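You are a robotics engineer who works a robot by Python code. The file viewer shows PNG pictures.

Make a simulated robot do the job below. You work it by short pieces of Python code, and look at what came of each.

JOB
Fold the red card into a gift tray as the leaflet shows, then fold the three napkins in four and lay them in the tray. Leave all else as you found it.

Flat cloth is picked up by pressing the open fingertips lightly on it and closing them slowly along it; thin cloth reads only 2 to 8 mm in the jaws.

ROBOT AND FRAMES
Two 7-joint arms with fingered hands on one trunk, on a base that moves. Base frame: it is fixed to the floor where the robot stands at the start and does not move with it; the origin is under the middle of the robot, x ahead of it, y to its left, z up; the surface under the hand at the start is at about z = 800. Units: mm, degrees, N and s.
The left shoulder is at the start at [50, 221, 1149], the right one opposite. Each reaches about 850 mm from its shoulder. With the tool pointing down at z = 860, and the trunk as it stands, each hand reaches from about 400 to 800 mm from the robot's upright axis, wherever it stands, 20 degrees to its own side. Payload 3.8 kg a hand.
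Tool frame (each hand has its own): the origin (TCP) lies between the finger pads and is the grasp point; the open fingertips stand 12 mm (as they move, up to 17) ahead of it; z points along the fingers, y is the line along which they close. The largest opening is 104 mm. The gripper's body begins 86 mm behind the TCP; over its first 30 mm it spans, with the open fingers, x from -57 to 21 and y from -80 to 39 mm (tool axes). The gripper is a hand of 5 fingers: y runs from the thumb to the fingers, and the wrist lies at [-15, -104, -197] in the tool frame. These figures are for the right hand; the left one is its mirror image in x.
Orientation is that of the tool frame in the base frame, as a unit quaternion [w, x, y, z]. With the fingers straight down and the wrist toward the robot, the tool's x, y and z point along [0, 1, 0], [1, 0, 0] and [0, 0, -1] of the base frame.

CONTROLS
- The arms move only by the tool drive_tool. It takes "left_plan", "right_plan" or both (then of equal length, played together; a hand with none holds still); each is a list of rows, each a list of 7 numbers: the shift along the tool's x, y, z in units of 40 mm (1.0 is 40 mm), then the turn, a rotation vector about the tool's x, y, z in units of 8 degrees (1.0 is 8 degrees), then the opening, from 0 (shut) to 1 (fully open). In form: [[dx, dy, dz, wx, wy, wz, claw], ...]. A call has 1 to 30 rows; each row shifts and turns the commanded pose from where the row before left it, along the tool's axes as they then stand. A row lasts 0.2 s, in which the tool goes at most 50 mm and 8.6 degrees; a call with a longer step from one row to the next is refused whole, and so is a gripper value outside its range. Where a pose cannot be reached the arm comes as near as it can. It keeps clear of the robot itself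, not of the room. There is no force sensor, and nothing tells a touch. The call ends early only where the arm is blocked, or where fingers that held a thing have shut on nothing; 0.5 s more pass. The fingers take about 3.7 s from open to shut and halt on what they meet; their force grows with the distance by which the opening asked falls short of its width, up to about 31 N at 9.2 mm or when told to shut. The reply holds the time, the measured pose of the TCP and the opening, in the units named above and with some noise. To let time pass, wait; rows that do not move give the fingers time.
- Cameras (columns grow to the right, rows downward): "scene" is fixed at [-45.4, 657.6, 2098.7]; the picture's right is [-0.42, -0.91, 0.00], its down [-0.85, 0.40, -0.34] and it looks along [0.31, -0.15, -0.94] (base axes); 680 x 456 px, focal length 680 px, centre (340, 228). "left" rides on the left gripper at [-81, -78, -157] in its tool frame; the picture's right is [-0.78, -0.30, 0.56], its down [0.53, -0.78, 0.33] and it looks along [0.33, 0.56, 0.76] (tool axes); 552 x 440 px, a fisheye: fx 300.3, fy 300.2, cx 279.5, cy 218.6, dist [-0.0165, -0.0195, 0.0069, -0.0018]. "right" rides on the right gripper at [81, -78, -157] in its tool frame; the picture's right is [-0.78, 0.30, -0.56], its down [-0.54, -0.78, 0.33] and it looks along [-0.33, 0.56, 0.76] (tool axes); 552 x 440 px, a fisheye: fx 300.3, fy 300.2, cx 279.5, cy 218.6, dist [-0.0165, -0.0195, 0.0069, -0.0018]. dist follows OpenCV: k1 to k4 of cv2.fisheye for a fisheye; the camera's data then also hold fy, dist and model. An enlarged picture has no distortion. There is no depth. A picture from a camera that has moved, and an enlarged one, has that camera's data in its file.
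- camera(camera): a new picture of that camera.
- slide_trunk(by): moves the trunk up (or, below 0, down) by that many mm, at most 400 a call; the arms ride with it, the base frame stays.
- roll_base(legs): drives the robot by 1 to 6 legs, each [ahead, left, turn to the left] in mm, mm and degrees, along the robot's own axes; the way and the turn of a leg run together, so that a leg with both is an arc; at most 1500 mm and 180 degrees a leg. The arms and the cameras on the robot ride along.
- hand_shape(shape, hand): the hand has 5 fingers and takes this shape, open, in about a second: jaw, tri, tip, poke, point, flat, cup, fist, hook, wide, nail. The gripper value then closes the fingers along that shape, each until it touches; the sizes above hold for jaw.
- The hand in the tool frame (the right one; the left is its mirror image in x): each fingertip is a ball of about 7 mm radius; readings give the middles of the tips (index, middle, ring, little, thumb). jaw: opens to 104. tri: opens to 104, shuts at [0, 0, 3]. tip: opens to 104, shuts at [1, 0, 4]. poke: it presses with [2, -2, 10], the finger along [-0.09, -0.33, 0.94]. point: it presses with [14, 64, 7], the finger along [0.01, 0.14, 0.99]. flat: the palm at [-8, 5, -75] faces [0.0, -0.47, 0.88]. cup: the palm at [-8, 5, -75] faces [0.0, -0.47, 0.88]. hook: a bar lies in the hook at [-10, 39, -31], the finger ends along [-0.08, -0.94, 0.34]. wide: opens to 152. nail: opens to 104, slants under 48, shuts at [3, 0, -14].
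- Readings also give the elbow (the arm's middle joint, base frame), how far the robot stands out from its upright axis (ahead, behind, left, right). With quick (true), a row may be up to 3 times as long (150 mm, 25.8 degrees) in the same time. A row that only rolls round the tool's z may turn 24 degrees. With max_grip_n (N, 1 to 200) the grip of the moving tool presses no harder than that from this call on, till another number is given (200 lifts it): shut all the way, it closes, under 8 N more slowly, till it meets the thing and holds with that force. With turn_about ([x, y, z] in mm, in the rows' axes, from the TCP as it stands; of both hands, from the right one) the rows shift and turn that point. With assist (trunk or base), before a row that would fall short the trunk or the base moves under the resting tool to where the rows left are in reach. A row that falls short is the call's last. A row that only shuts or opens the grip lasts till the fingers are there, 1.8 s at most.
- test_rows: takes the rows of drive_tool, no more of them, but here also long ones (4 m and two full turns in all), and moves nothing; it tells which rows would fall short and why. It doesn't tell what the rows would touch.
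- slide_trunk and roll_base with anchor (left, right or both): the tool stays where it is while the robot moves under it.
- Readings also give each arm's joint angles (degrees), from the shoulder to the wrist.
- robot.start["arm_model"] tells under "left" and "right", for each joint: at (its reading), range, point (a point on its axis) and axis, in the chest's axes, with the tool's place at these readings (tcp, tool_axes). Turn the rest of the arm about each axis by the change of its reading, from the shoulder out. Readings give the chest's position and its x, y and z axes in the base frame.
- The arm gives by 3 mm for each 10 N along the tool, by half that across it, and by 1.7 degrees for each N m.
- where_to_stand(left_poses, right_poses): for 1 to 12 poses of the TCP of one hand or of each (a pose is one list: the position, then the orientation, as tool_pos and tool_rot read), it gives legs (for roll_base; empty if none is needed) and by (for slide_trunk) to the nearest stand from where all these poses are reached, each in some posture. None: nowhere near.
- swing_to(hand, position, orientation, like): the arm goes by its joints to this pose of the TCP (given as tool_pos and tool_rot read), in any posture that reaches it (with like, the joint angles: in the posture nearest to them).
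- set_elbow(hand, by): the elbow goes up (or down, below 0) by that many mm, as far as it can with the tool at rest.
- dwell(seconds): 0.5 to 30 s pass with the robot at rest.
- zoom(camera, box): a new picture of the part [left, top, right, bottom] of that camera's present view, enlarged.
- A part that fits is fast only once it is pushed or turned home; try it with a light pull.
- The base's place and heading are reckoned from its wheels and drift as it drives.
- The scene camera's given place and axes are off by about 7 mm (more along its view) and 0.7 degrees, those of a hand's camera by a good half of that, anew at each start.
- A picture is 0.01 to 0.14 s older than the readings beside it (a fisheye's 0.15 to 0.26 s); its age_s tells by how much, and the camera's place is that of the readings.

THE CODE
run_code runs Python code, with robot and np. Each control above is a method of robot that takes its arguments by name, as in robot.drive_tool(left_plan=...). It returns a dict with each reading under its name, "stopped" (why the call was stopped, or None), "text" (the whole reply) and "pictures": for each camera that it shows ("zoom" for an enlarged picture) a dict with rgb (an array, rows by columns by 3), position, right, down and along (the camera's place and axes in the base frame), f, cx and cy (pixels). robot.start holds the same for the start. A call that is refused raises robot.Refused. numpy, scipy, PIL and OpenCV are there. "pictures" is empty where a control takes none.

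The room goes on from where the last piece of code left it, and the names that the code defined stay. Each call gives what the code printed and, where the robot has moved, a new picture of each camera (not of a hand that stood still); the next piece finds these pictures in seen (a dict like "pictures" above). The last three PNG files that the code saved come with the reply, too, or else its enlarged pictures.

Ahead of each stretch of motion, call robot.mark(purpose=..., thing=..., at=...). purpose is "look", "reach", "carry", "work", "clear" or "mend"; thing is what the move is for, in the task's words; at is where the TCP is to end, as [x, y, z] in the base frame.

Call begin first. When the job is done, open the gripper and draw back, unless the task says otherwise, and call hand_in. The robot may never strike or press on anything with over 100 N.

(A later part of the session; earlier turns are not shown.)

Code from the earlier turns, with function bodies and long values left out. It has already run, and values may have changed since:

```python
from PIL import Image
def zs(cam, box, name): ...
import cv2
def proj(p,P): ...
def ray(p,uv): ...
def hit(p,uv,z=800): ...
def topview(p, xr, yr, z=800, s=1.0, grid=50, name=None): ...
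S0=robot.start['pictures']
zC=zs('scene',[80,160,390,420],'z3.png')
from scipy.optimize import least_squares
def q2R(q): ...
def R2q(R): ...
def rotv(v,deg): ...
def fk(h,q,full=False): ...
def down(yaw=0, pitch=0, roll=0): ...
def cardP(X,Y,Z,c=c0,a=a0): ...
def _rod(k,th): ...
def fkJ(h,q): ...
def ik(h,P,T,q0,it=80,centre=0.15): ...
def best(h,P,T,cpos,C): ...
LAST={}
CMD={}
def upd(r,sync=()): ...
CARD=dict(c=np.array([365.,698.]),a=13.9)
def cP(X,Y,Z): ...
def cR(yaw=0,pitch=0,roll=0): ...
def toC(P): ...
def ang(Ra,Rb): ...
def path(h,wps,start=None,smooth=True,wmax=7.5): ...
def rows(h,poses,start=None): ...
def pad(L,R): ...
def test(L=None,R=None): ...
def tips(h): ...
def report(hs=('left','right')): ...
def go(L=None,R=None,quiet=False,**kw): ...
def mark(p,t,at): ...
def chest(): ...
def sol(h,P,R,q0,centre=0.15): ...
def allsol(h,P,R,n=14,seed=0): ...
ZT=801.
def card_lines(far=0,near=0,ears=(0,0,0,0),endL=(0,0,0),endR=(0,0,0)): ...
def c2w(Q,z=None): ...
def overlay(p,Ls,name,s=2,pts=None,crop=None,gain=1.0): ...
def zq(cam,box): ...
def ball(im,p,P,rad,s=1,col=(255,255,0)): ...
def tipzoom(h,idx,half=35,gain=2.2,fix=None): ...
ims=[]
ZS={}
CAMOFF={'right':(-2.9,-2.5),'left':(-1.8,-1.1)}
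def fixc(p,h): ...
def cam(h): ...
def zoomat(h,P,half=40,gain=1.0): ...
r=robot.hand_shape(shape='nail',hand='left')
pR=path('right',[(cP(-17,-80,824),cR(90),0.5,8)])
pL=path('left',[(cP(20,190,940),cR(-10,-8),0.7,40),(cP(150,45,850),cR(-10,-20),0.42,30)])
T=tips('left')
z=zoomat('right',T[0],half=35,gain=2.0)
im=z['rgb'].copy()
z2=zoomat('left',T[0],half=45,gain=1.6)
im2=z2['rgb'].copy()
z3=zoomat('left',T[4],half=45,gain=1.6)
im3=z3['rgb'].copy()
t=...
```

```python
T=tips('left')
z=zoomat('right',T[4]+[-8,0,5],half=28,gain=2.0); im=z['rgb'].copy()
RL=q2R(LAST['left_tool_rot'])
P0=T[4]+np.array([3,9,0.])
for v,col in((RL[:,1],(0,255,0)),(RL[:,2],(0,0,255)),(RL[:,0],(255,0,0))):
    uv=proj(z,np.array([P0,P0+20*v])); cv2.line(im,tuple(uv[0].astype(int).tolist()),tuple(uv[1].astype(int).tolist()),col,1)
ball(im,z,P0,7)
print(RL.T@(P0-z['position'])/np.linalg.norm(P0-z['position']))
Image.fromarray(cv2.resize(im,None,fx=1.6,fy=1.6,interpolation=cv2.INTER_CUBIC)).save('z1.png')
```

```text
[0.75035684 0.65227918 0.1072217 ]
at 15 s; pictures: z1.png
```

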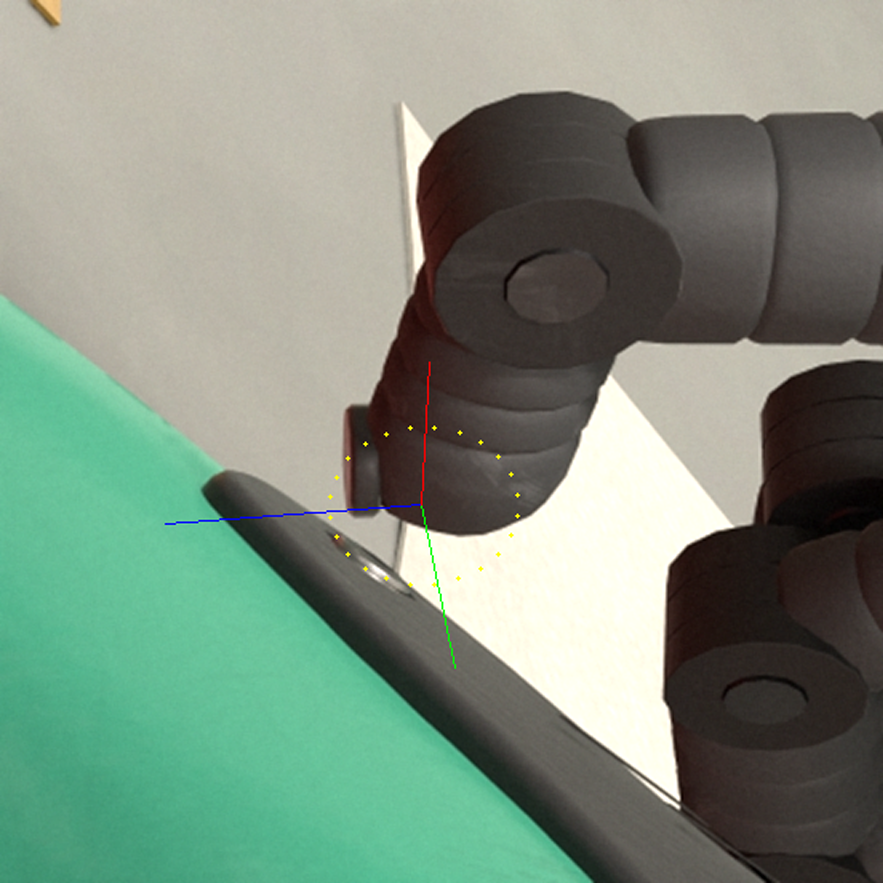

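```python
r=robot.camera(camera='left'); print(list(r.keys()))
def at_tip(tipP,R,off): return np.asarray(tipP)-R@np.asarray(off,float)
IDX=np.array([-0.5,28.6,-13.3]); THB=np.array([0.4,-30,-13.1])
Rf=cR(-5,-14)
mark('reach','red card (far long wall)',at_tip(cP(168,45,808),Rf,IDX))
pR=path('right',[(cP(-14,-75,812),None,None,3)])
pL=path('left',[(at_tip(cP(170,45,822),Rf,IDX),Rf,None,12),(at_tip(cP(168,45,813),Rf,IDX),Rf,None,4)])
go(pL,pR)
```

```text
['stopped', 'text', 'taken', 'pictures']
t 16.3
left pos [484.9 776.4 807.5] card [135.2  47.3 807.5] meas-cmd [-1.7 -1.3  0.5] rot err 0.3 grip 43.8 nail
   tips(tool) [[-1.0, 28.9, -13.4], [9.1, -4.0, -47.3], [24.5, -6.5, -55.1], [36.2, -8.2, -62.8], [-0.4, -30.0, -14.3]]
   tips(card) [[166.3, 43.5, 813.4], [143.7, 55.6, 854.4], [144.6, 71.0, 862.6], [145.9, 82.6, 870.5], [109.7, 49.2, 828.7]]
   q [44.8, 6.9, -36.7, 64.1, 17.6, -75.1, 27.1] elbow [113.1, 869.1, 1019.1]
right pos [369.2 622.2 817.9] card [-14.1 -74.6 817.9] meas-cmd [-0.2  0.4  5.9] rot err 0.5 grip 51.1 jaw
   tips(tool) [[6.1, 32.0, 3.9], [-11.7, 32.1, 5.1], [-27.3, 34.6, 0.3], [-42.8, 36.7, -12.1], [0.1, -34.1, 2.8]]
   tips(card) [[-20.2, -42.6, 814.3], [-2.4, -42.4, 813.0], [13.2, -40.0, 817.8], [28.7, -38.0, 830.2], [-14.2, -108.7, 814.8]]
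   q [39.5, 31.5, -50.0, 89.1, 77.0, -70.0, -57.3] elbow [190.0, 278.9, 1023.0]
at 16 s; pictures: scene, right, left
```

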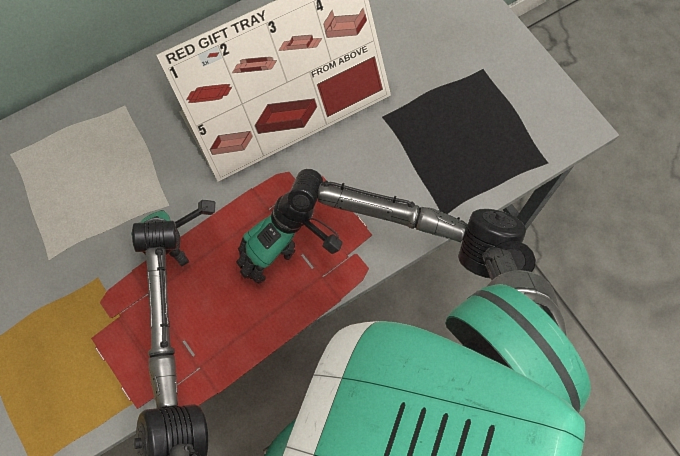

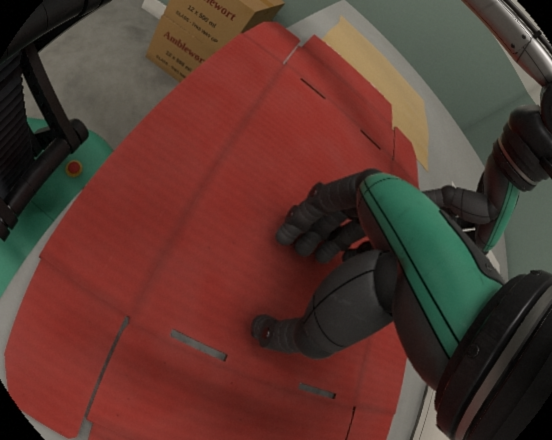

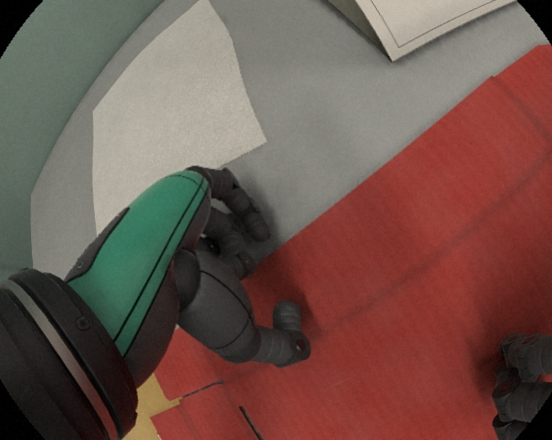

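```python
pR=path('right',[(cP(-14,-75,814.5),None,None,3)])
pL=path('left',[(at_tip(cP(166,45,811),Rf,IDX),Rf,None,4)])
go(pL,pR)
z=zoomat('left',tips('left')[0],half=40,gain=1.5); Image.fromarray(z['rgb']).save('z1.png')
```

```text
t 17.0
left pos [483.2 776.3 805.1] card [133.5  47.6 805.1] meas-cmd [-1.5 -1.   0.1] rot err 0.2 grip 43.8 nail
   tips(tool) [[-1.0, 28.9, -13.4], [9.1, -4.0, -47.3], [24.5, -6.5, -55.1], [36.2, -8.2, -62.8], [-0.4, -30.0, -14.3]]
   tips(card) [[164.6, 43.8, 811.0], [142.0, 56.0, 851.9], [142.9, 71.4, 860.1], [144.2, 83.1, 868.0], [108.0, 49.5, 826.3]]
   q [44.4, 7.1, -36.7, 64.5, 17.5, -75.1, 27.2] elbow [111.9, 868.9, 1017.1]
right pos [369.7 622.  818. ] card [-13.7 -74.9 818. ] meas-cmd [0.3 0.2 3.5] rot err 0.6 grip 52.1 jaw
   tips(tool) [[6.5, 34.4, 3.7], [-11.7, 32.1, 5.1], [-27.3, 34.6, 0.3], [-42.8, 36.7, -12.1], [0.9, -34.1, 3.3]]
   tips(card) [[-20.2, -40.5, 814.6], [-2.0, -42.7, 813.2], [13.5, -40.3, 818.1], [29.0, -38.2, 830.6], [-14.5, -109.0, 814.4]]
   q [39.4, 31.7, -50.0, 89.3, 76.9, -69.9, -57.4] elbow [190.0, 278.1, 1022.8]
at 17 s; pictures: scene, z1.png
```

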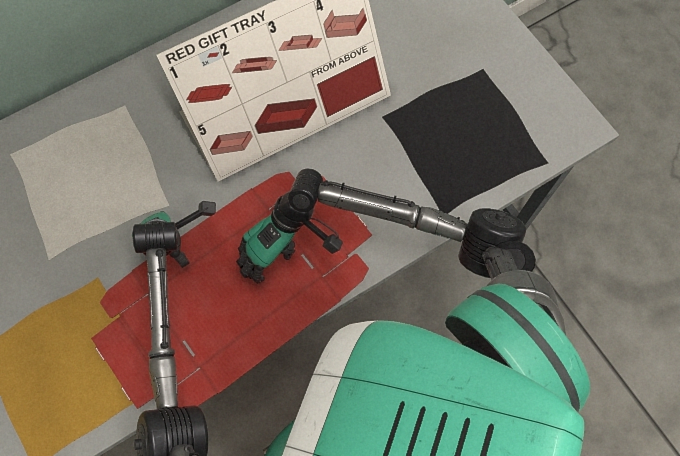

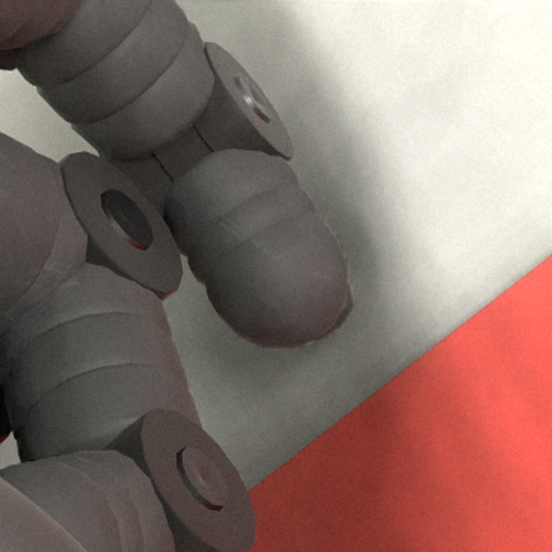

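```python
pL=path('left',[(at_tip(cP(164,45,808.5),Rf,IDX),Rf,None,4)])
go(pL)
z=zoomat('left',tips('left')[0],half=40,gain=1.5); Image.fromarray(z['rgb']).save('z1.png')
```

```text
t 17.8
left pos [481.2 776.3 803. ] card [131.6  48.1 803. ] meas-cmd [-1.5 -0.5  0.5] rot err 0.3 grip 43.8 nail
   tips(tool) [[-1.0, 28.9, -13.4], [9.1, -4.0, -47.3], [24.5, -6.5, -55.1], [36.2, -8.2, -62.8], [-0.4, -30.0, -14.3]]
   tips(card) [[162.7, 44.3, 808.9], [140.1, 56.4, 849.9], [141.0, 71.7, 858.1], [142.3, 83.4, 866.0], [106.1, 50.0, 824.2]]
   q [44.0, 7.3, -36.8, 64.9, 17.4, -75.0, 27.3] elbow [110.1, 870.1, 1015.0]
at 18 s; pictures: scene, z1.png
```

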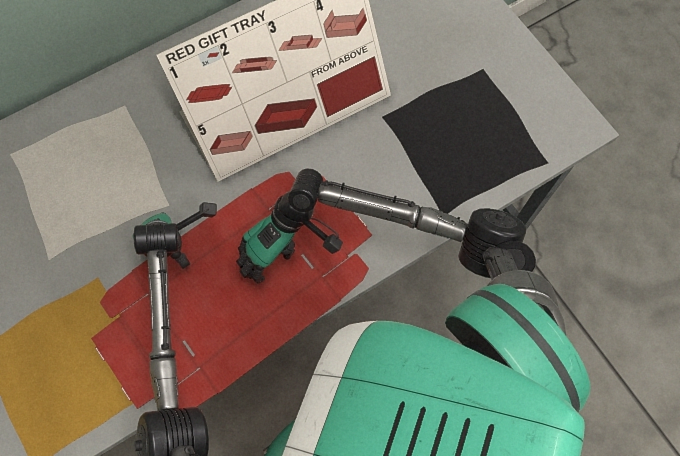

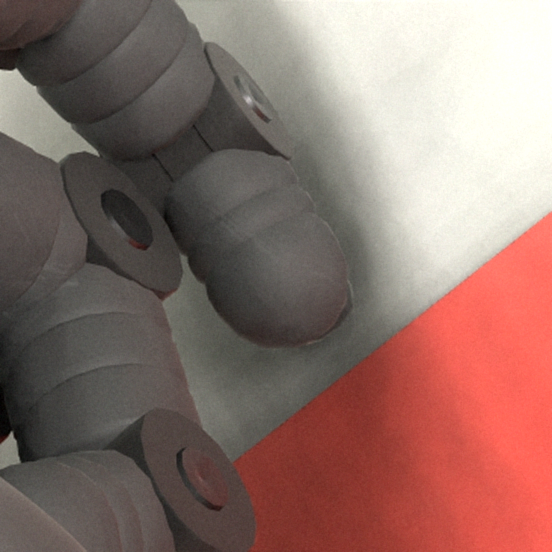

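```python
pL=path('left',[(at_tip(cP(163,45,806),Rf,IDX),Rf,None,4)])
go(pL)
z=zoomat('left',tips('left')[0],half=40,gain=1.5); Image.fromarray(z['rgb']).save('z1.png')
```

```text
t 18.5
left pos [480.  775.6 801. ] card [130.3  47.7 801. ] meas-cmd [-1.7 -0.9  1. ] rot err 0.2 grip 43.8 nail
   tips(tool) [[-1.0, 28.9, -13.4], [9.1, -4.0, -47.3], [24.5, -6.5, -55.1], [36.2, -8.2, -62.8], [-0.4, -30.0, -14.3]]
   tips(card) [[161.4, 43.9, 806.9], [138.8, 56.1, 847.8], [139.6, 71.5, 856.0], [140.9, 83.1, 863.9], [104.8, 49.6, 822.2]]
   q [43.7, 7.3, -36.9, 65.0, 17.3, -74.8, 27.4] elbow [109.1, 870.0, 1014.0]
at 19 s; pictures: scene, z1.png
```

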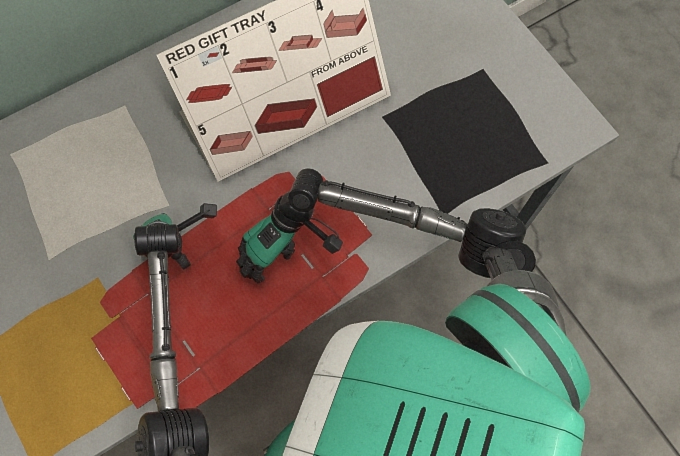

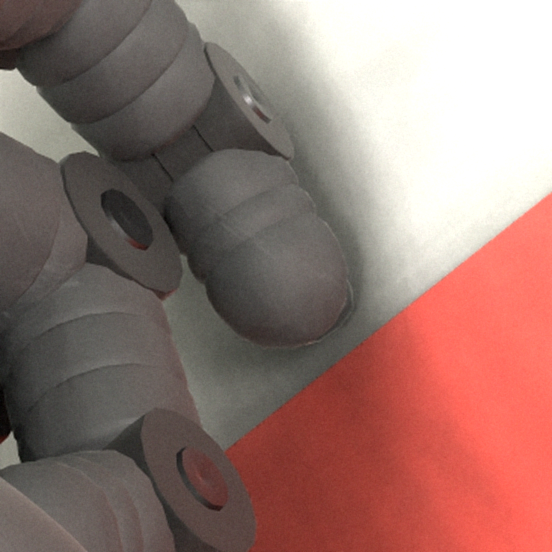

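```python
mark('work','red card (far long wall)',at_tip(cP(148,45,806),Rf,IDX))
pL=path('left',[(at_tip(cP(161,45,805.3),Rf,IDX),Rf,None,3),(at_tip(cP(149,45,805.3),Rf,IDX),Rf,None,2.5)],smooth=False)
go(pL)
z=zoomat('left',tips('left')[0],half=40,gain=1.5); Image.fromarray(z['rgb']).save('z1.png')
overlay(cam('left'),card_lines(),'z2.png')
```

```text
t 20.3
left pos [469.4 773.9 801.9] card [119.6  48.6 801.9] meas-cmd [1.2 0.7 2.6] rot err 0.2 grip 46.5 nail
   tips(tool) [[-1.1, 30.8, -13.0], [9.1, -4.0, -47.3], [24.5, -6.5, -55.1], [36.2, -8.2, -62.8], [-0.4, -30.0, -14.3]]
   tips(card) [[152.4, 44.6, 807.1], [127.8, 56.9, 848.8], [128.6, 72.3, 857.0], [129.8, 83.9, 864.9], [93.9, 50.4, 823.0]]
   q [41.3, 8.6, -36.9, 69.6, 16.5, -76.2, 28.7] elbow [99.1, 875.1, 1006.9]
at 20 s; pictures: scene, left, z1.png, z2.png
```

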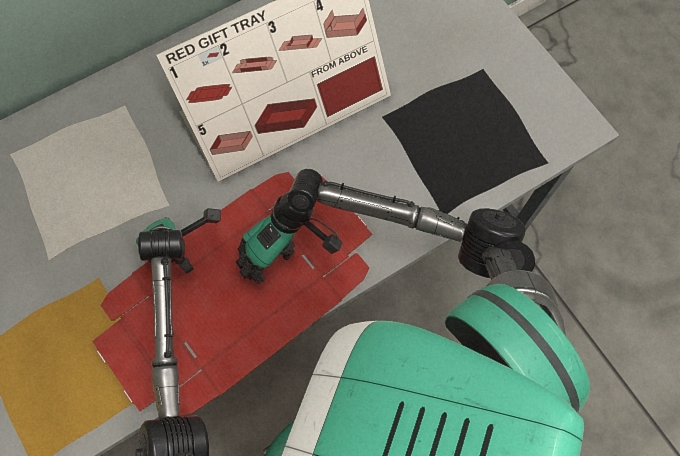

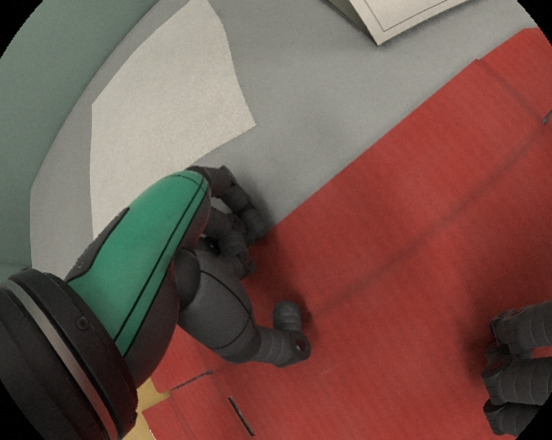

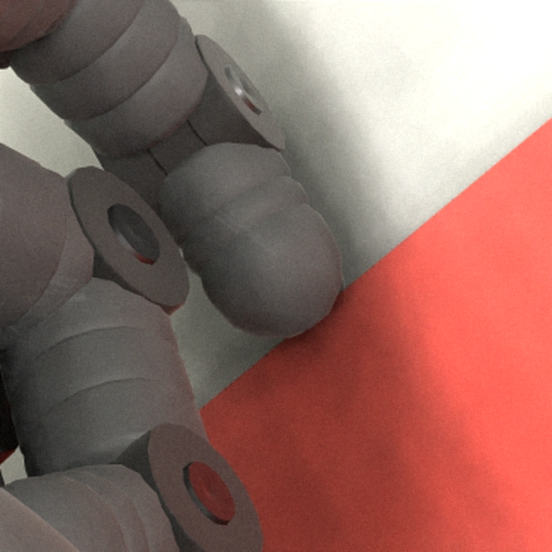

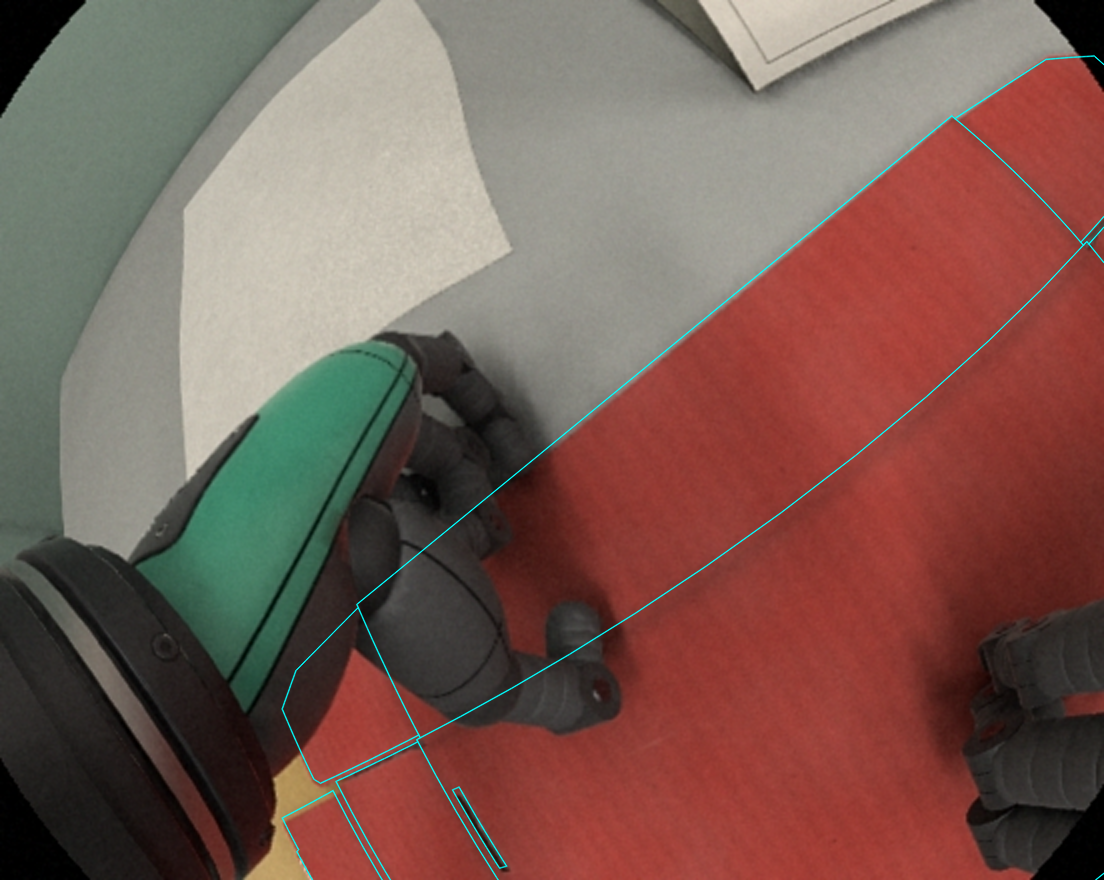

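```python
pL=path('left',[(at_tip(cP(150,45,809),Rf,IDX),Rf,None,2),(at_tip(cP(148,45,822),Rf,IDX),Rf,None,3.5)])
go(pL)
z=zoomat('left',tips('left')[0],half=40,gain=1.5); Image.fromarray(z['rgb']).save('z1.png')
overlay(cam('left'),card_lines(),'z2.png')
```

```text
t 22.0
left pos [465.7 772.1 816.2] card [115.6  47.7 816.2] meas-cmd [-1.5 -0.8  0.2] rot err 0.3 grip 43.8 nail
   tips(tool) [[-0.6, 29.1, -14.5], [9.1, -4.0, -47.3], [24.5, -6.5, -55.1], [36.2, -8.2, -62.8], [-0.4, -30.0, -14.3]]
   tips(card) [[147.1, 44.3, 823.1], [124.1, 56.1, 863.0], [125.0, 71.5, 871.2], [126.3, 83.1, 879.1], [90.1, 49.6, 837.4]]
   q [41.5, 9.0, -36.5, 72.2, 17.1, -79.0, 28.7] elbow [98.9, 876.9, 1007.2]
at 22 s; pictures: scene, left, z1.png, z2.png
```

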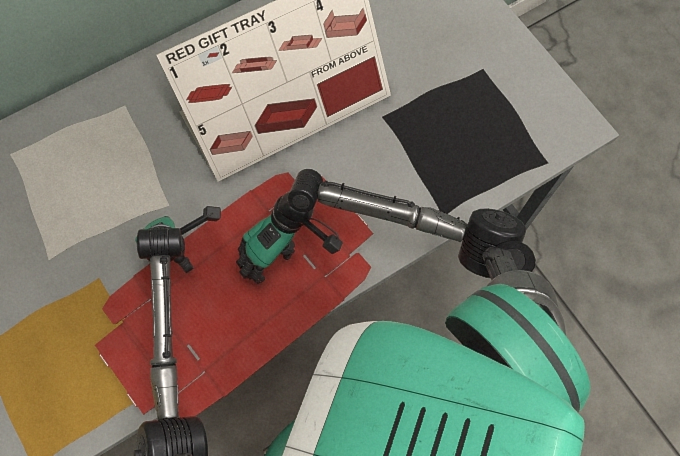

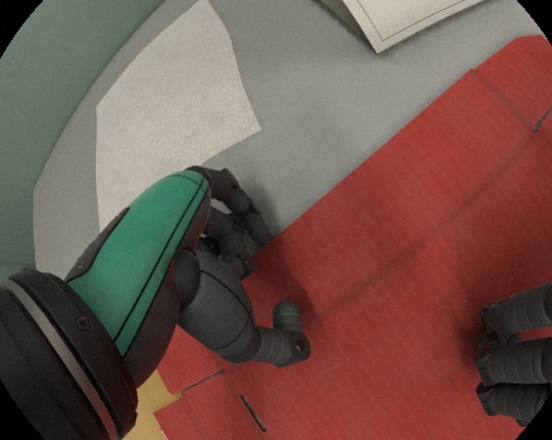

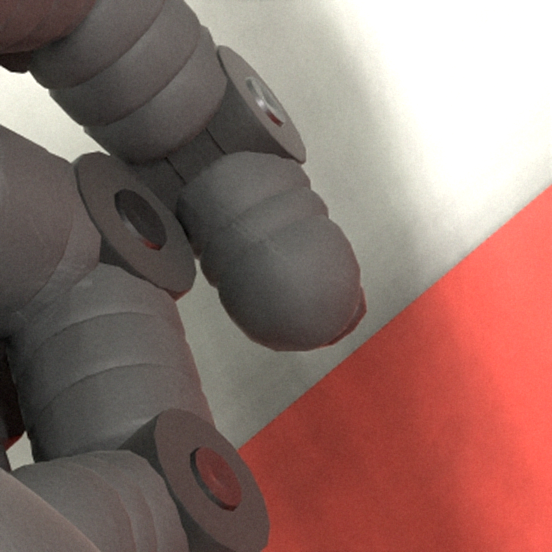

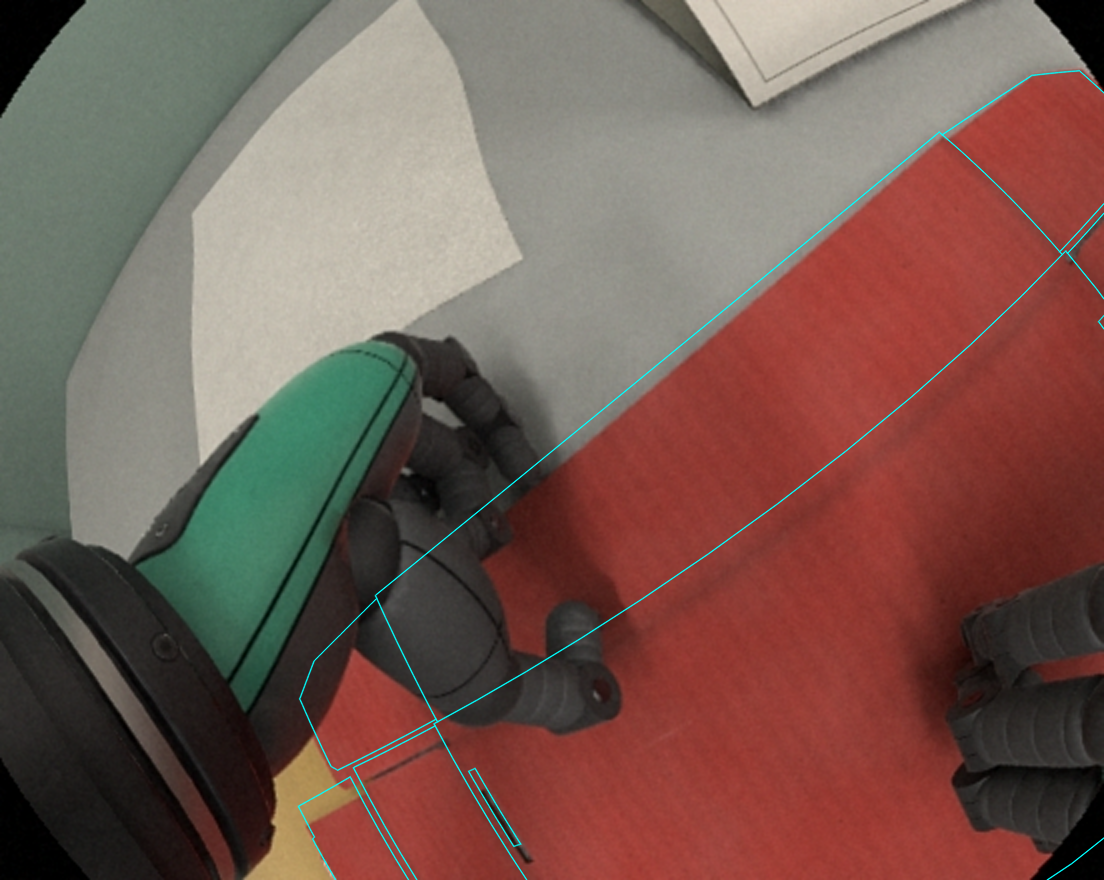

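```python
SC=dict(a=1.2,c0=np.array([364.3,694.3]),c1=np.array([365.,698.]))
def fixs(p):
    p=dict(p); Rz=rotv([0,0,1],SC['a'])
    p['position']=Rz@(np.array(p['position'])-np.r_[SC['c0'],0])+np.r_[SC['c1'],0]
    for k in('right','down','along'): p[k]=Rz@np.array(p[k])
    return p
_fixc=fixc
def fixc(p,h): return fixs(p) if h=='scene' else _fixc(p,h)
def redness(rgb):
    f=rgb.astype(np.float32); return (f[...,0]-np.maximum(f[...,1],f[...,2]))/(f[...,0]+10)
from scipy.ndimage import map_coordinates, gaussian_filter
def outline_flat():
    h=[(152,0),(152,146),(145.5,205),(133.8,230),(95,230),(91.8,226),(89.7,212.5),(86,213),(82.8,279),(0,279)]
    q=h+[(-x,y) for x,y in h[::-1]]; q=q+[(x,-y) for x,y in q[::-1]]
    return np.array(q,float)
def fit_flat(p,rng=8,it=4):
    Q=outline_flat(); pts=[];nr=[]
    for a,b in zip(Q,np.roll(Q,-1,0)):
        L=np.linalg.norm(b-a)
        if L<20: continue
        d=(b-a)/L; n=np.array([d[1],-d[0]])
        for s in np.arange(5,L-4,5): pts.append(a+d*s); nr.append(n)
    pts=np.array(pts);nr=np.array(nr); rd=gaussian_filter(redness(p['rgb']),0.7)
    c=CARD['c'].copy(); a=CARD['a']
    for k in range(it):
        ts=np.arange(-rng,rng+.01,0.5); G=pts[:,None]+ts[None,:,None]*nr[:,None]
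        ca,sa=np.cos(np.radians(a)),np.sin(np.radians(a))
        W=np.stack([c[0]+ca*G[...,0]-sa*G[...,1],c[1]+sa*G[...,0]+ca*G[...,1],np.full(G.shape[:2],ZT)],-1)
        uv=proj(p,W.reshape(-1,3)); v=map_coordinates(rd,[uv[:,1]-.5,uv[:,0]-.5],order=1,cval=np.nan).reshape(G.shape[:2])
        g=-(v[:,2:]-v[:,:-2]); ok=np.isfinite(v).all(1); g=np.nan_to_num(g); j=g.argmax(1); t=ts[1:-1][j]
        ok&=(np.nan_to_num(v[:,0]-v[:,-1])>0.2)
        A=np.c_[nr,(-pts[:,1]*nr[:,0]+pts[:,0]*nr[:,1])*np.pi/180][ok]
        s=least_squares(lambda x:A@x-t[ok],np.zeros(3),loss='cauchy',f_scale=1.0).x
        c=c+np.array([ca*s[0]-sa*s[1],sa*s[0]+ca*s[1]]); a+=s[2]; rng=max(4,rng*.6)
    return c,a,int(ok.sum()),float(np.median(np.abs(A@s-t[ok])))
print('start',fit_flat(fixs(zC)))
zc=fixs(zq('scene',[80,160,390,440]))
print('scene',fit_flat(zc,14)); print('left',fit_flat(cam('left'),12)); print('right',fit_flat(cam('right'),14))
s0=fixs(S0['scene'])
topview(s0,(140,400),(200,1150),s=1.5,grid=20,name='z1.png')
topview(zc,(140,600),(380,1020),s=1.8,grid=50,name='z2.png')
```

```text
start (array([363.90629413, 697.57389668]), np.float64(13.92198286530596), 304, 0.5040777549740061)
scene (array([356.67081396, 694.76178128]), np.float64(15.658051525569244), 245, 0.5437776924218468)
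left (array([359.27586241, 697.05908023]), np.float64(15.297345508014049), 80, 0.04407922444597945)
right (array([354.98546444, 715.41135108]), np.float64(15.271624558027478), 113, 0.4897043016297609)
at 22 s; pictures: z1.png, z2.png
```

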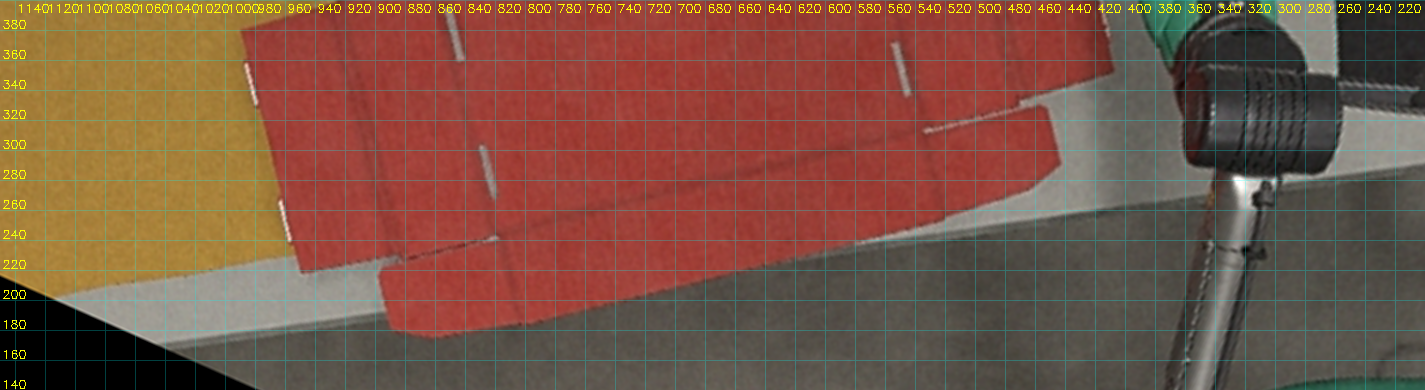

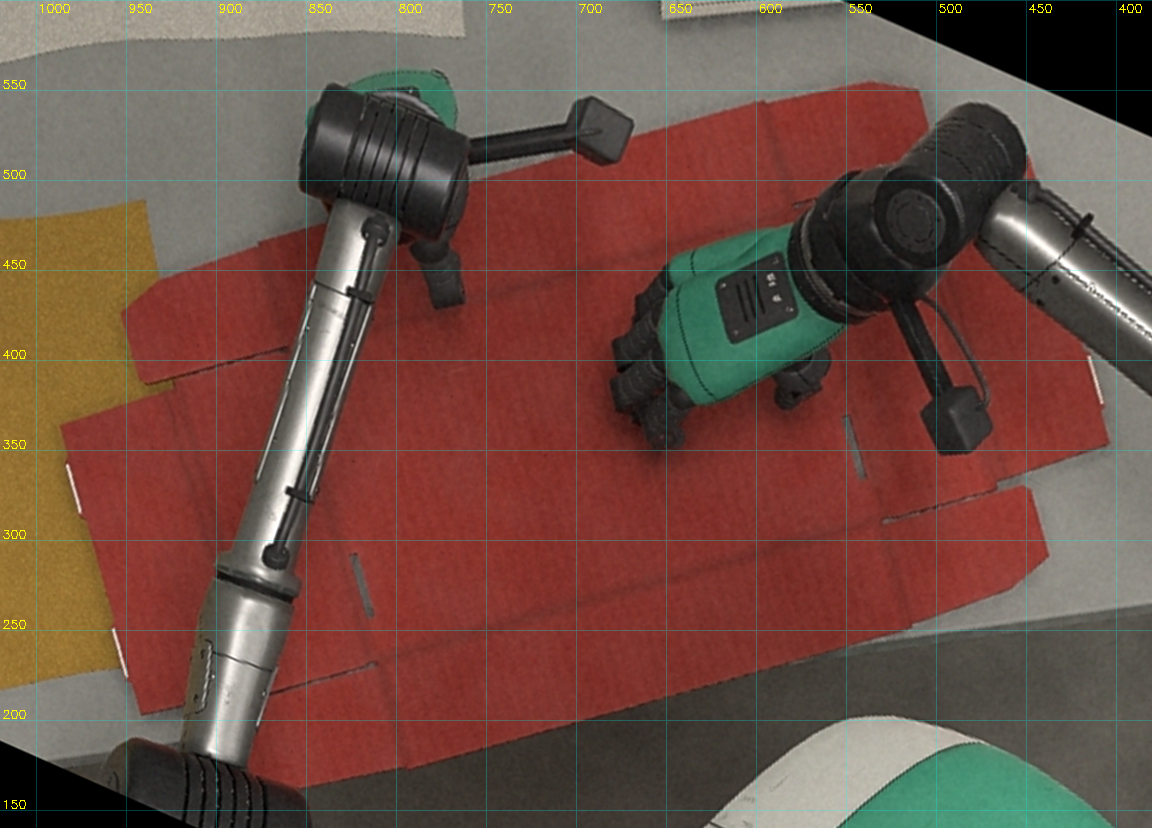

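```python
def base_pose(): return np.array(LAST['robot x, y, heading'],float)
def ride(b0,b1,hs=('left','right')):
    Rz=rotv([0,0,1],b1[2]-b0[2])
    for h in hs:
        P,R=CMD[h]; CMD[h]=(Rz@(P-np.r_[b0[:2],0])+np.r_[b1[:2],0],Rz@R)
    return Rz
def leg_to(x,y,a):
    b=base_pose(); da=a-b[2]; m=np.radians(b[2]+da/2); d=np.array([x,y])-b[:2]
    s=np.sinc(np.radians(da)/2/np.pi)
    return [float((d[0]*np.cos(m)+d[1]*np.sin(m))/s),float((-d[0]*np.sin(m)+d[1]*np.cos(m))/s),float(da)]
CARD.update(c=np.array([358.,695.5]),a=15.5)
b0=base_pose(); print(b0); lg=leg_to(-146.7,541.2,b0[2]-7.3); print(lg)
mark('carry','red card',[298,515,818])
r=robot.roll_base(legs=[lg]); upd(r); print(r['stopped']); b1=base_pose(); print(b1)
Rz=ride(b0,b1); CARD['c']=(Rz@np.r_[CARD['c']-b0[:2],0])[:2]+b1[:2]; CARD['a']+=b1[2]-b0[2]; print(CARD)
report()
zc=fixs(zq('scene',[130,160,440,440]))
print('scene',fit_flat(zc,14)); print('left',fit_flat(cam('left'),12)); print('right',fit_flat(cam('right'),14))
topview(zc,(100,560),(280,960),s=1.8,grid=50,name='z2.png')
```

```text
[-74.7 588.8  11.3]
[-77.748334085888, -37.6170497681031, -7.3]
None
[-145.1  538.4    3.8]
{'c': array([297.82533623, 587.70848333]), 'a': np.float64(7.999999999999999)}
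left pos [414.4 651.4 815.4] card [124.3  46.8 815.4] meas-cmd [-1.8  1.2 -0.6] rot err 0.3 grip 43.8 nail
   tips(tool) [[-0.6, 29.1, -14.5], [9.1, -4.0, -47.3], [24.5, -6.5, -55.1], [36.2, -8.2, -62.8], [-0.4, -30.0, -14.3]]
   tips(card) [[155.8, 42.5, 822.3], [133.1, 55.0, 862.2], [134.5, 70.3, 870.4], [136.1, 81.9, 878.3], [98.9, 49.5, 836.7]]
   q [41.5, 9.0, -36.6, 72.1, 17.1, -79.0, 28.7] elbow [63.9, 802.9, 1007.0]
right pos [299.8 516.1 817.9] card [ -8.  -71.2 817.9] meas-cmd [0.3 2.9 3.4] rot err 0.5 grip 51.4 jaw
   tips(tool) [[6.5, 32.6, 4.7], [-10.6, 31.7, 2.7], [-27.3, 34.6, 0.3], [-42.8, 36.7, -12.1], [0.3, -33.3, 3.7]]
   tips(card) [[-13.5, -38.4, 813.4], [3.5, -39.8, 815.5], [20.3, -37.4, 817.9], [35.8, -35.9, 830.4], [-9.3, -104.4, 813.9]]
   q [39.5, 31.6, -50.0, 89.2, 76.7, -69.9, -57.2] elbow [76.0, 198.0, 1023.1]
scene (array([293.68228582, 599.46943846]), np.float64(12.433237858854138), 33, 0.6351647518415633)
left (array([308.33532505, 559.97945094]), np.float64(8.639076042254684), 18, 0.7688605471627551)
right (array([302.91964021, 498.25714851]), np.float64(3.3915346110425526), 11, 0.48880662601403624)
at 24 s; pictures: scene, right, left, z2.png
```

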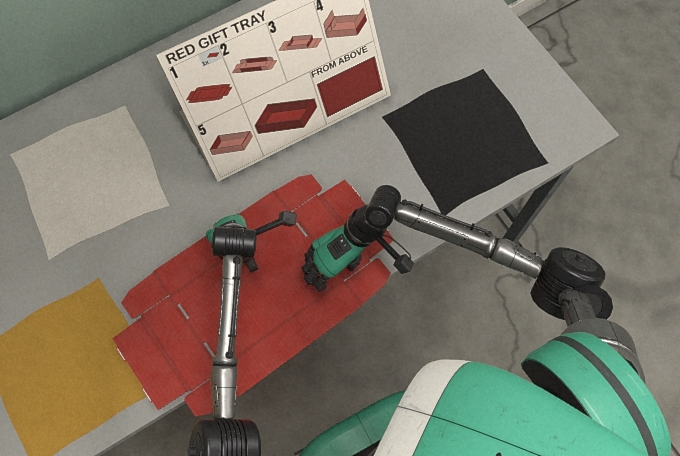

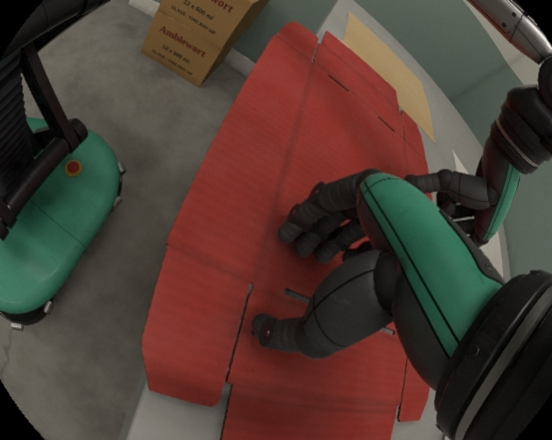

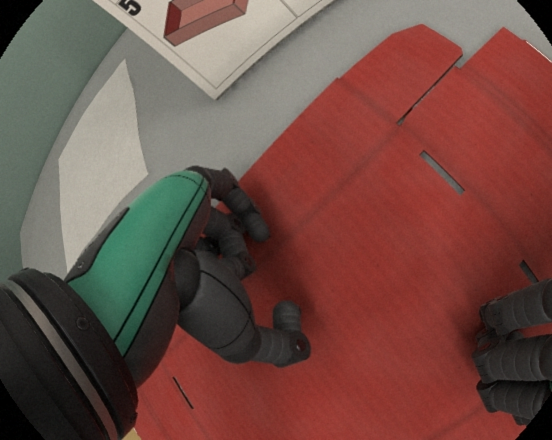

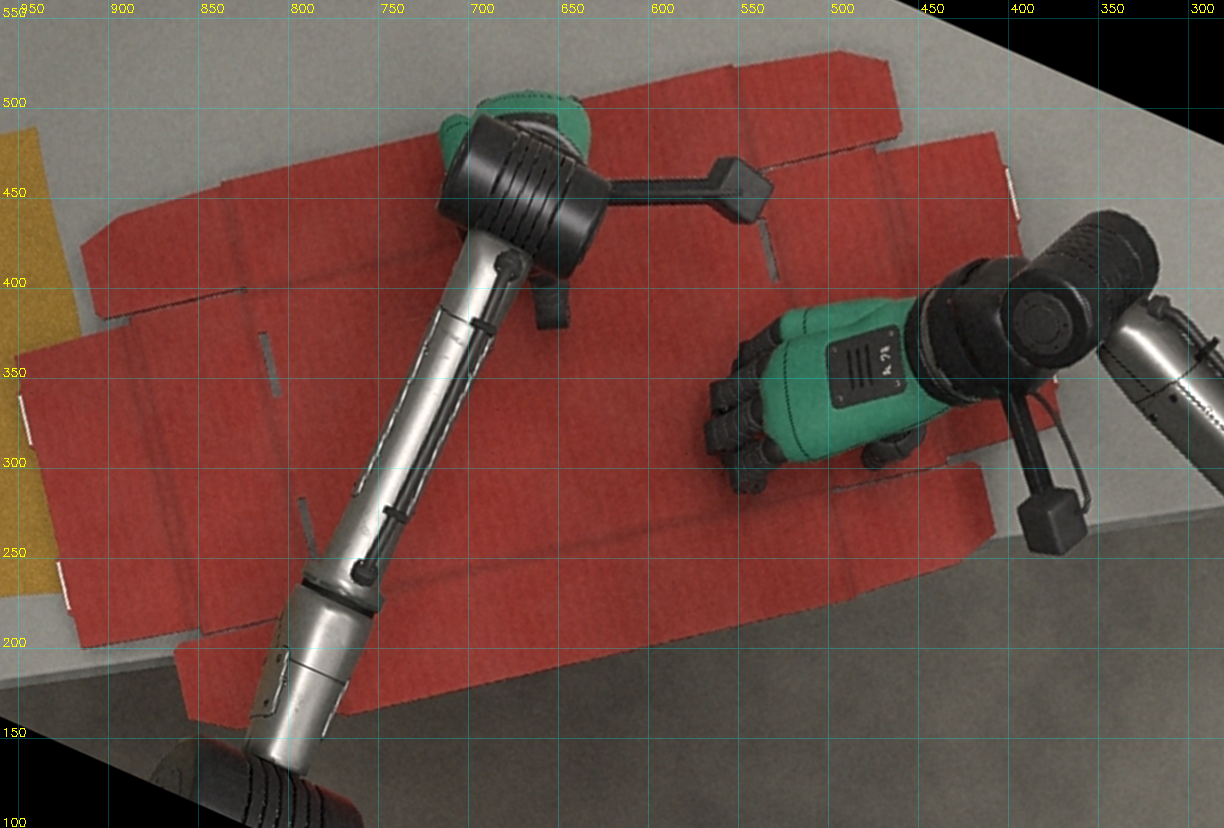

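```python
CARD.update(c=np.array([343.,660.]),a=13.)
fs=fit_flat(zc,10); print('scene',fs); CARD.update(c=fs[0],a=fs[1])
print('left',fit_flat(cam('left'),10)); print('right',fit_flat(cam('right'),14))
overlay(cam('left'),card_lines(),'z1.png'); overlay(cam('right'),card_lines(),'z2.png',gain=1.4)
report()
```

```text
scene (array([341.63158178, 660.82158799]), np.float64(12.925890855465607), 273, 0.5202559739328186)
left (array([345.34195376, 659.27496781]), np.float64(12.280018565758983), 82, 0.49557431299940585)
right (array([345.30121728, 667.83436459]), np.float64(12.72508326498261), 121, 0.47320877699147945)
left pos [414.4 651.4 815.4] card [ 68.8 -25.5 815.4] meas-cmd [-1.8  1.2 -0.6] rot err 0.3 grip 43.8 nail
   tips(tool) [[-0.6, 29.1, -14.5], [9.1, -4.0, -47.3], [24.5, -6.5, -55.1], [36.2, -8.2, -62.8], [-0.4, -30.0, -14.3]]
   tips(card) [[99.8, -32.5, 822.3], [78.3, -18.1, 862.2], [80.9, -2.9, 870.4], [83.6, 8.5, 878.3], [43.7, -20.7, 836.7]]
   q [41.5, 9.0, -36.6, 72.1, 17.1, -79.0, 28.7] elbow [63.9, 802.9, 1007.0]
right pos [299.8 516.1 817.9] card [ -73.1 -131.7  817.9] meas-cmd [0.3 2.9 3.4] rot err 0.5 grip 51.4 jaw
   tips(tool) [[6.5, 32.6, 4.7], [-10.6, 31.7, 2.7], [-27.3, 34.6, 0.3], [-42.8, 36.7, -12.1], [0.3, -33.3, 3.7]]
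   tips(card) [[-75.8, -98.5, 813.4], [-59.0, -101.4, 815.5], [-42.0, -100.5, 817.9], [-26.4, -100.3, 830.4], [-77.3, -164.7, 813.9]]
   q [39.5, 31.6, -50.0, 89.2, 76.7, -69.9, -57.2] elbow [76.0, 198.0, 1023.1]
at 24 s; pictures: z1.png, z2.png
```

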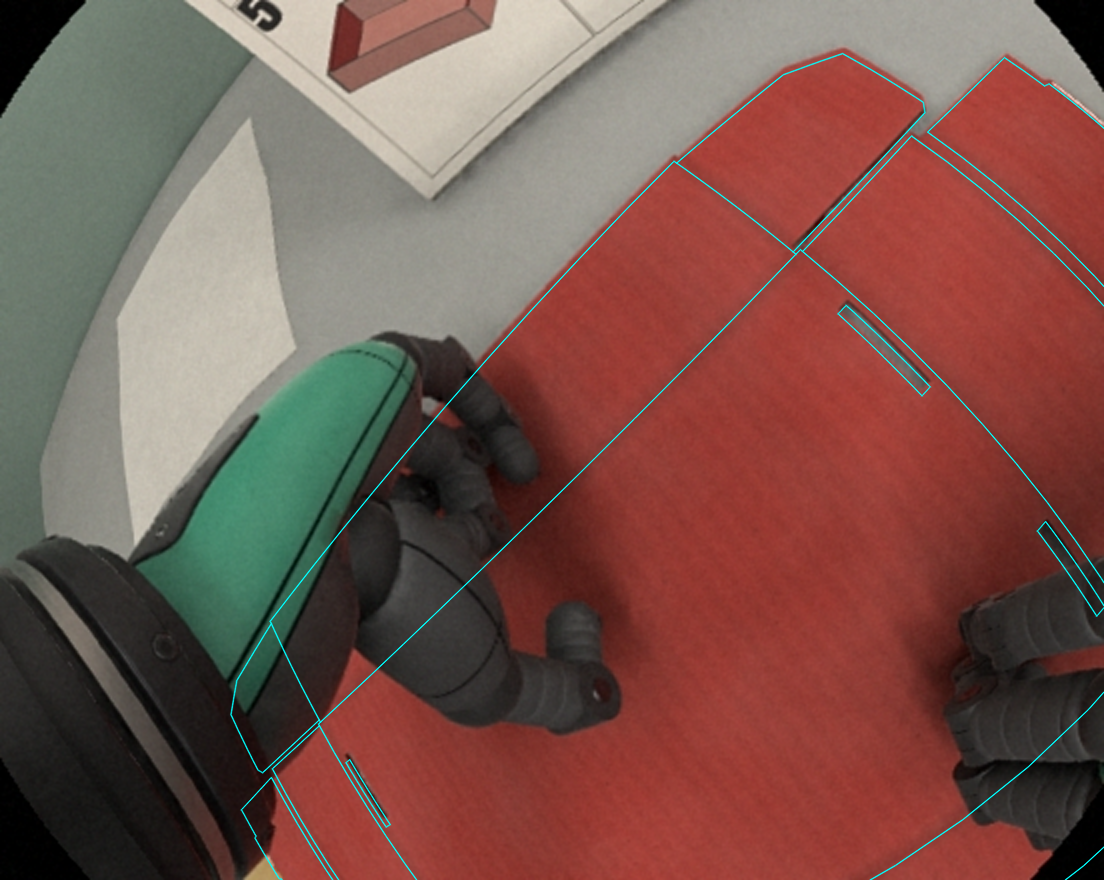

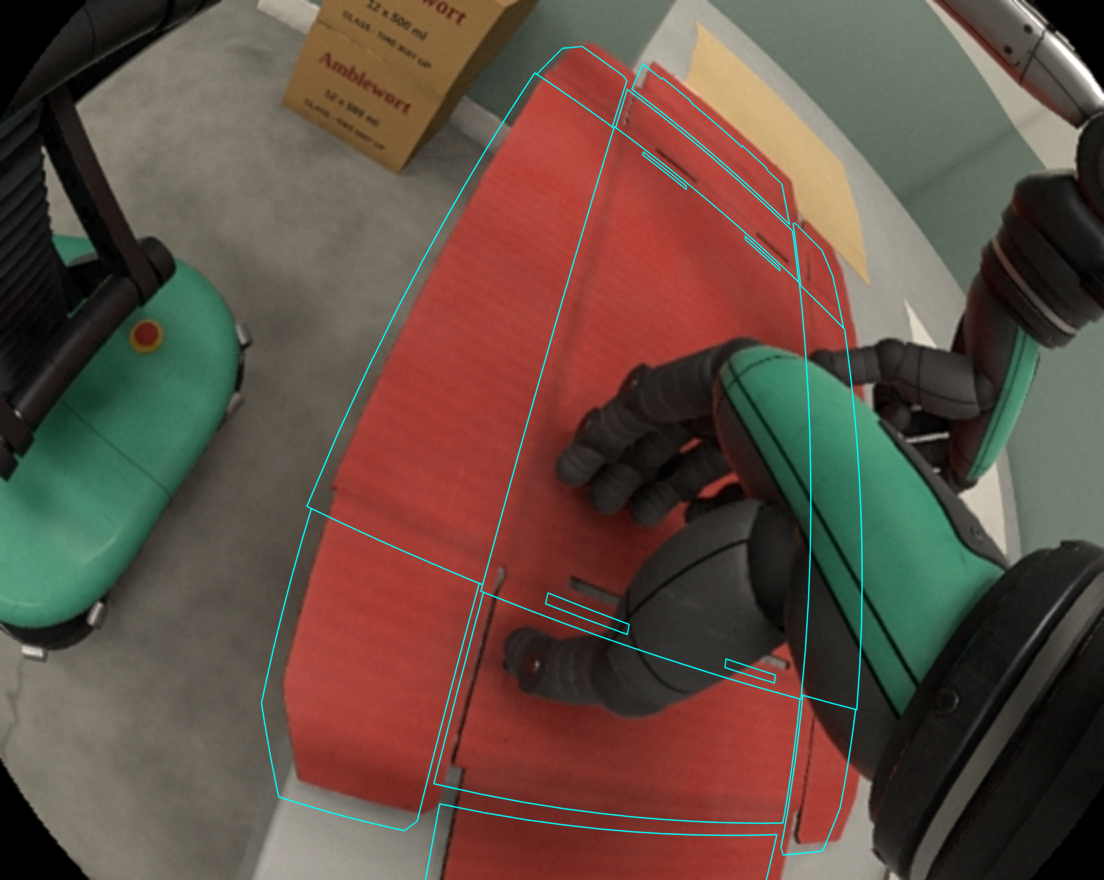

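```python
CARD.update(c=np.array([344.5,659.5]),a=12.5)
TA=8.2; tX=np.array([np.cos(np.radians(TA)),np.sin(np.radians(TA)),0]); tY=np.array([-tX[1],tX[0],0]); UP=np.array([0,0,1.])
EDGE0=np.array([239.,599.,0])
def edge_dist(P): return float((np.r_[np.asarray(P)[:2],0]-EDGE0)@tX)
ROFF=np.array([2.,8.5,5.5])   # told(right) minus told(left) for the same true place
Rp=cR(-2,-6)
cfin=np.r_[CARD['c'],0]-55*tX
pR=path('right',[(CMD['right'][0]+[0,0,14],None,0.55,7),(cfin-82*tX-70*tY+[0,0,828]+ROFF,down(TA+90,1.2),1.0,12,8)])
p0=cP(166,-30,806.0)
pL=path('left',[(at_tip(cP(160,-30,822),Rp,IDX),Rp,None,20),(at_tip(cP(168,-30,812),Rp,IDX),Rp,None,6),(at_tip(p0,Rp,IDX),Rp,None,3)])
pL2=path('left',[(at_tip(p0-38*tX,Rp,IDX),Rp,None,6)],start=pL[-1])
mark('carry','red card',pL2[-1][0])
t=test(pL+pL2,pR)
if 'short' not in t['text']: go(pL+pL2,pR)
zc=fixs(zq('scene',[110,160,420,440]))
CARD['c']=CARD['c']-28*tX[:2]; CARD['a']-=2
print('scene',fit_flat(zc,14)); print('left',fit_flat(cam('left'),12))
```

```text
test 17 rows: every row is in reach
left fingertips at the last pose, as now bent (base frame): [[474.0, 661.0, 806.0], [444.0, 665.0, 842.0], [439.0, 681.0, 851.0], [436.0, 692.0, 858.0], [417.0, 650.0, 813.0]]
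right fingertips at the last pose, as now bent (base frame): [[211.0, 614.0, 834.0], [228.0, 615.0, 835.0], [243.0, 619.0, 839.0], [259.0, 623.0, 851.0], [226.0, 548.0, 834.0]]
t 27.6
left pos [445.4 656.3 796.8] card [ 97.8 -25.  796.8] meas-cmd [-0.6  0.5  1. ] rot err 0.4 grip 43.8 nail
   tips(tool) [[-0.6, 29.1, -14.5], [9.1, -4.0, -47.3], [24.5, -6.5, -55.1], [36.2, -8.2, -62.8], [-0.4, -30.0, -14.3]]
   tips(card) [[128.2, -26.8, 808.3], [99.0, -15.9, 844.3], [97.9, -0.4, 852.3], [97.5, 11.3, 860.1], [69.4, -24.2, 814.1]]
   q [40.4, 7.0, -37.1, 67.7, 6.7, -70.0, 39.6] elbow [61.1, 791.9, 1003.3]
right pos [220.6 581.4 837.7] card [-137.9  -49.4  837.7] meas-cmd [-0.3  2.2  4.2] rot err 0.5 grip 103.9 jaw
   tips(tool) [[5.9, 58.9, 3.1], [-10.5, 59.3, 4.1], [-27.8, 59.3, -0.3], [-43.1, 57.5, -18.4], [0.6, -60.7, 1.9]]
   tips(card) [[-139.4, 9.8, 836.4], [-123.0, 9.0, 835.4], [-105.8, 7.6, 839.7], [-90.6, 4.1, 857.8], [-143.0, -109.8, 834.0]]
   q [35.7, 29.9, -54.4, 104.0, 68.6, -68.7, -43.1] elbow [62.0, 207.1, 1007.0]
scene (array([314.50556513, 657.64434621]), np.float64(12.404783644776321), 261, 0.5194413445649878)
left (array([317.7151025 , 655.63011831]), np.float64(11.751473898196735), 52, 0.09608339714571917)
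at 28 s; pictures: scene, right, left, 087_zoom.png
```

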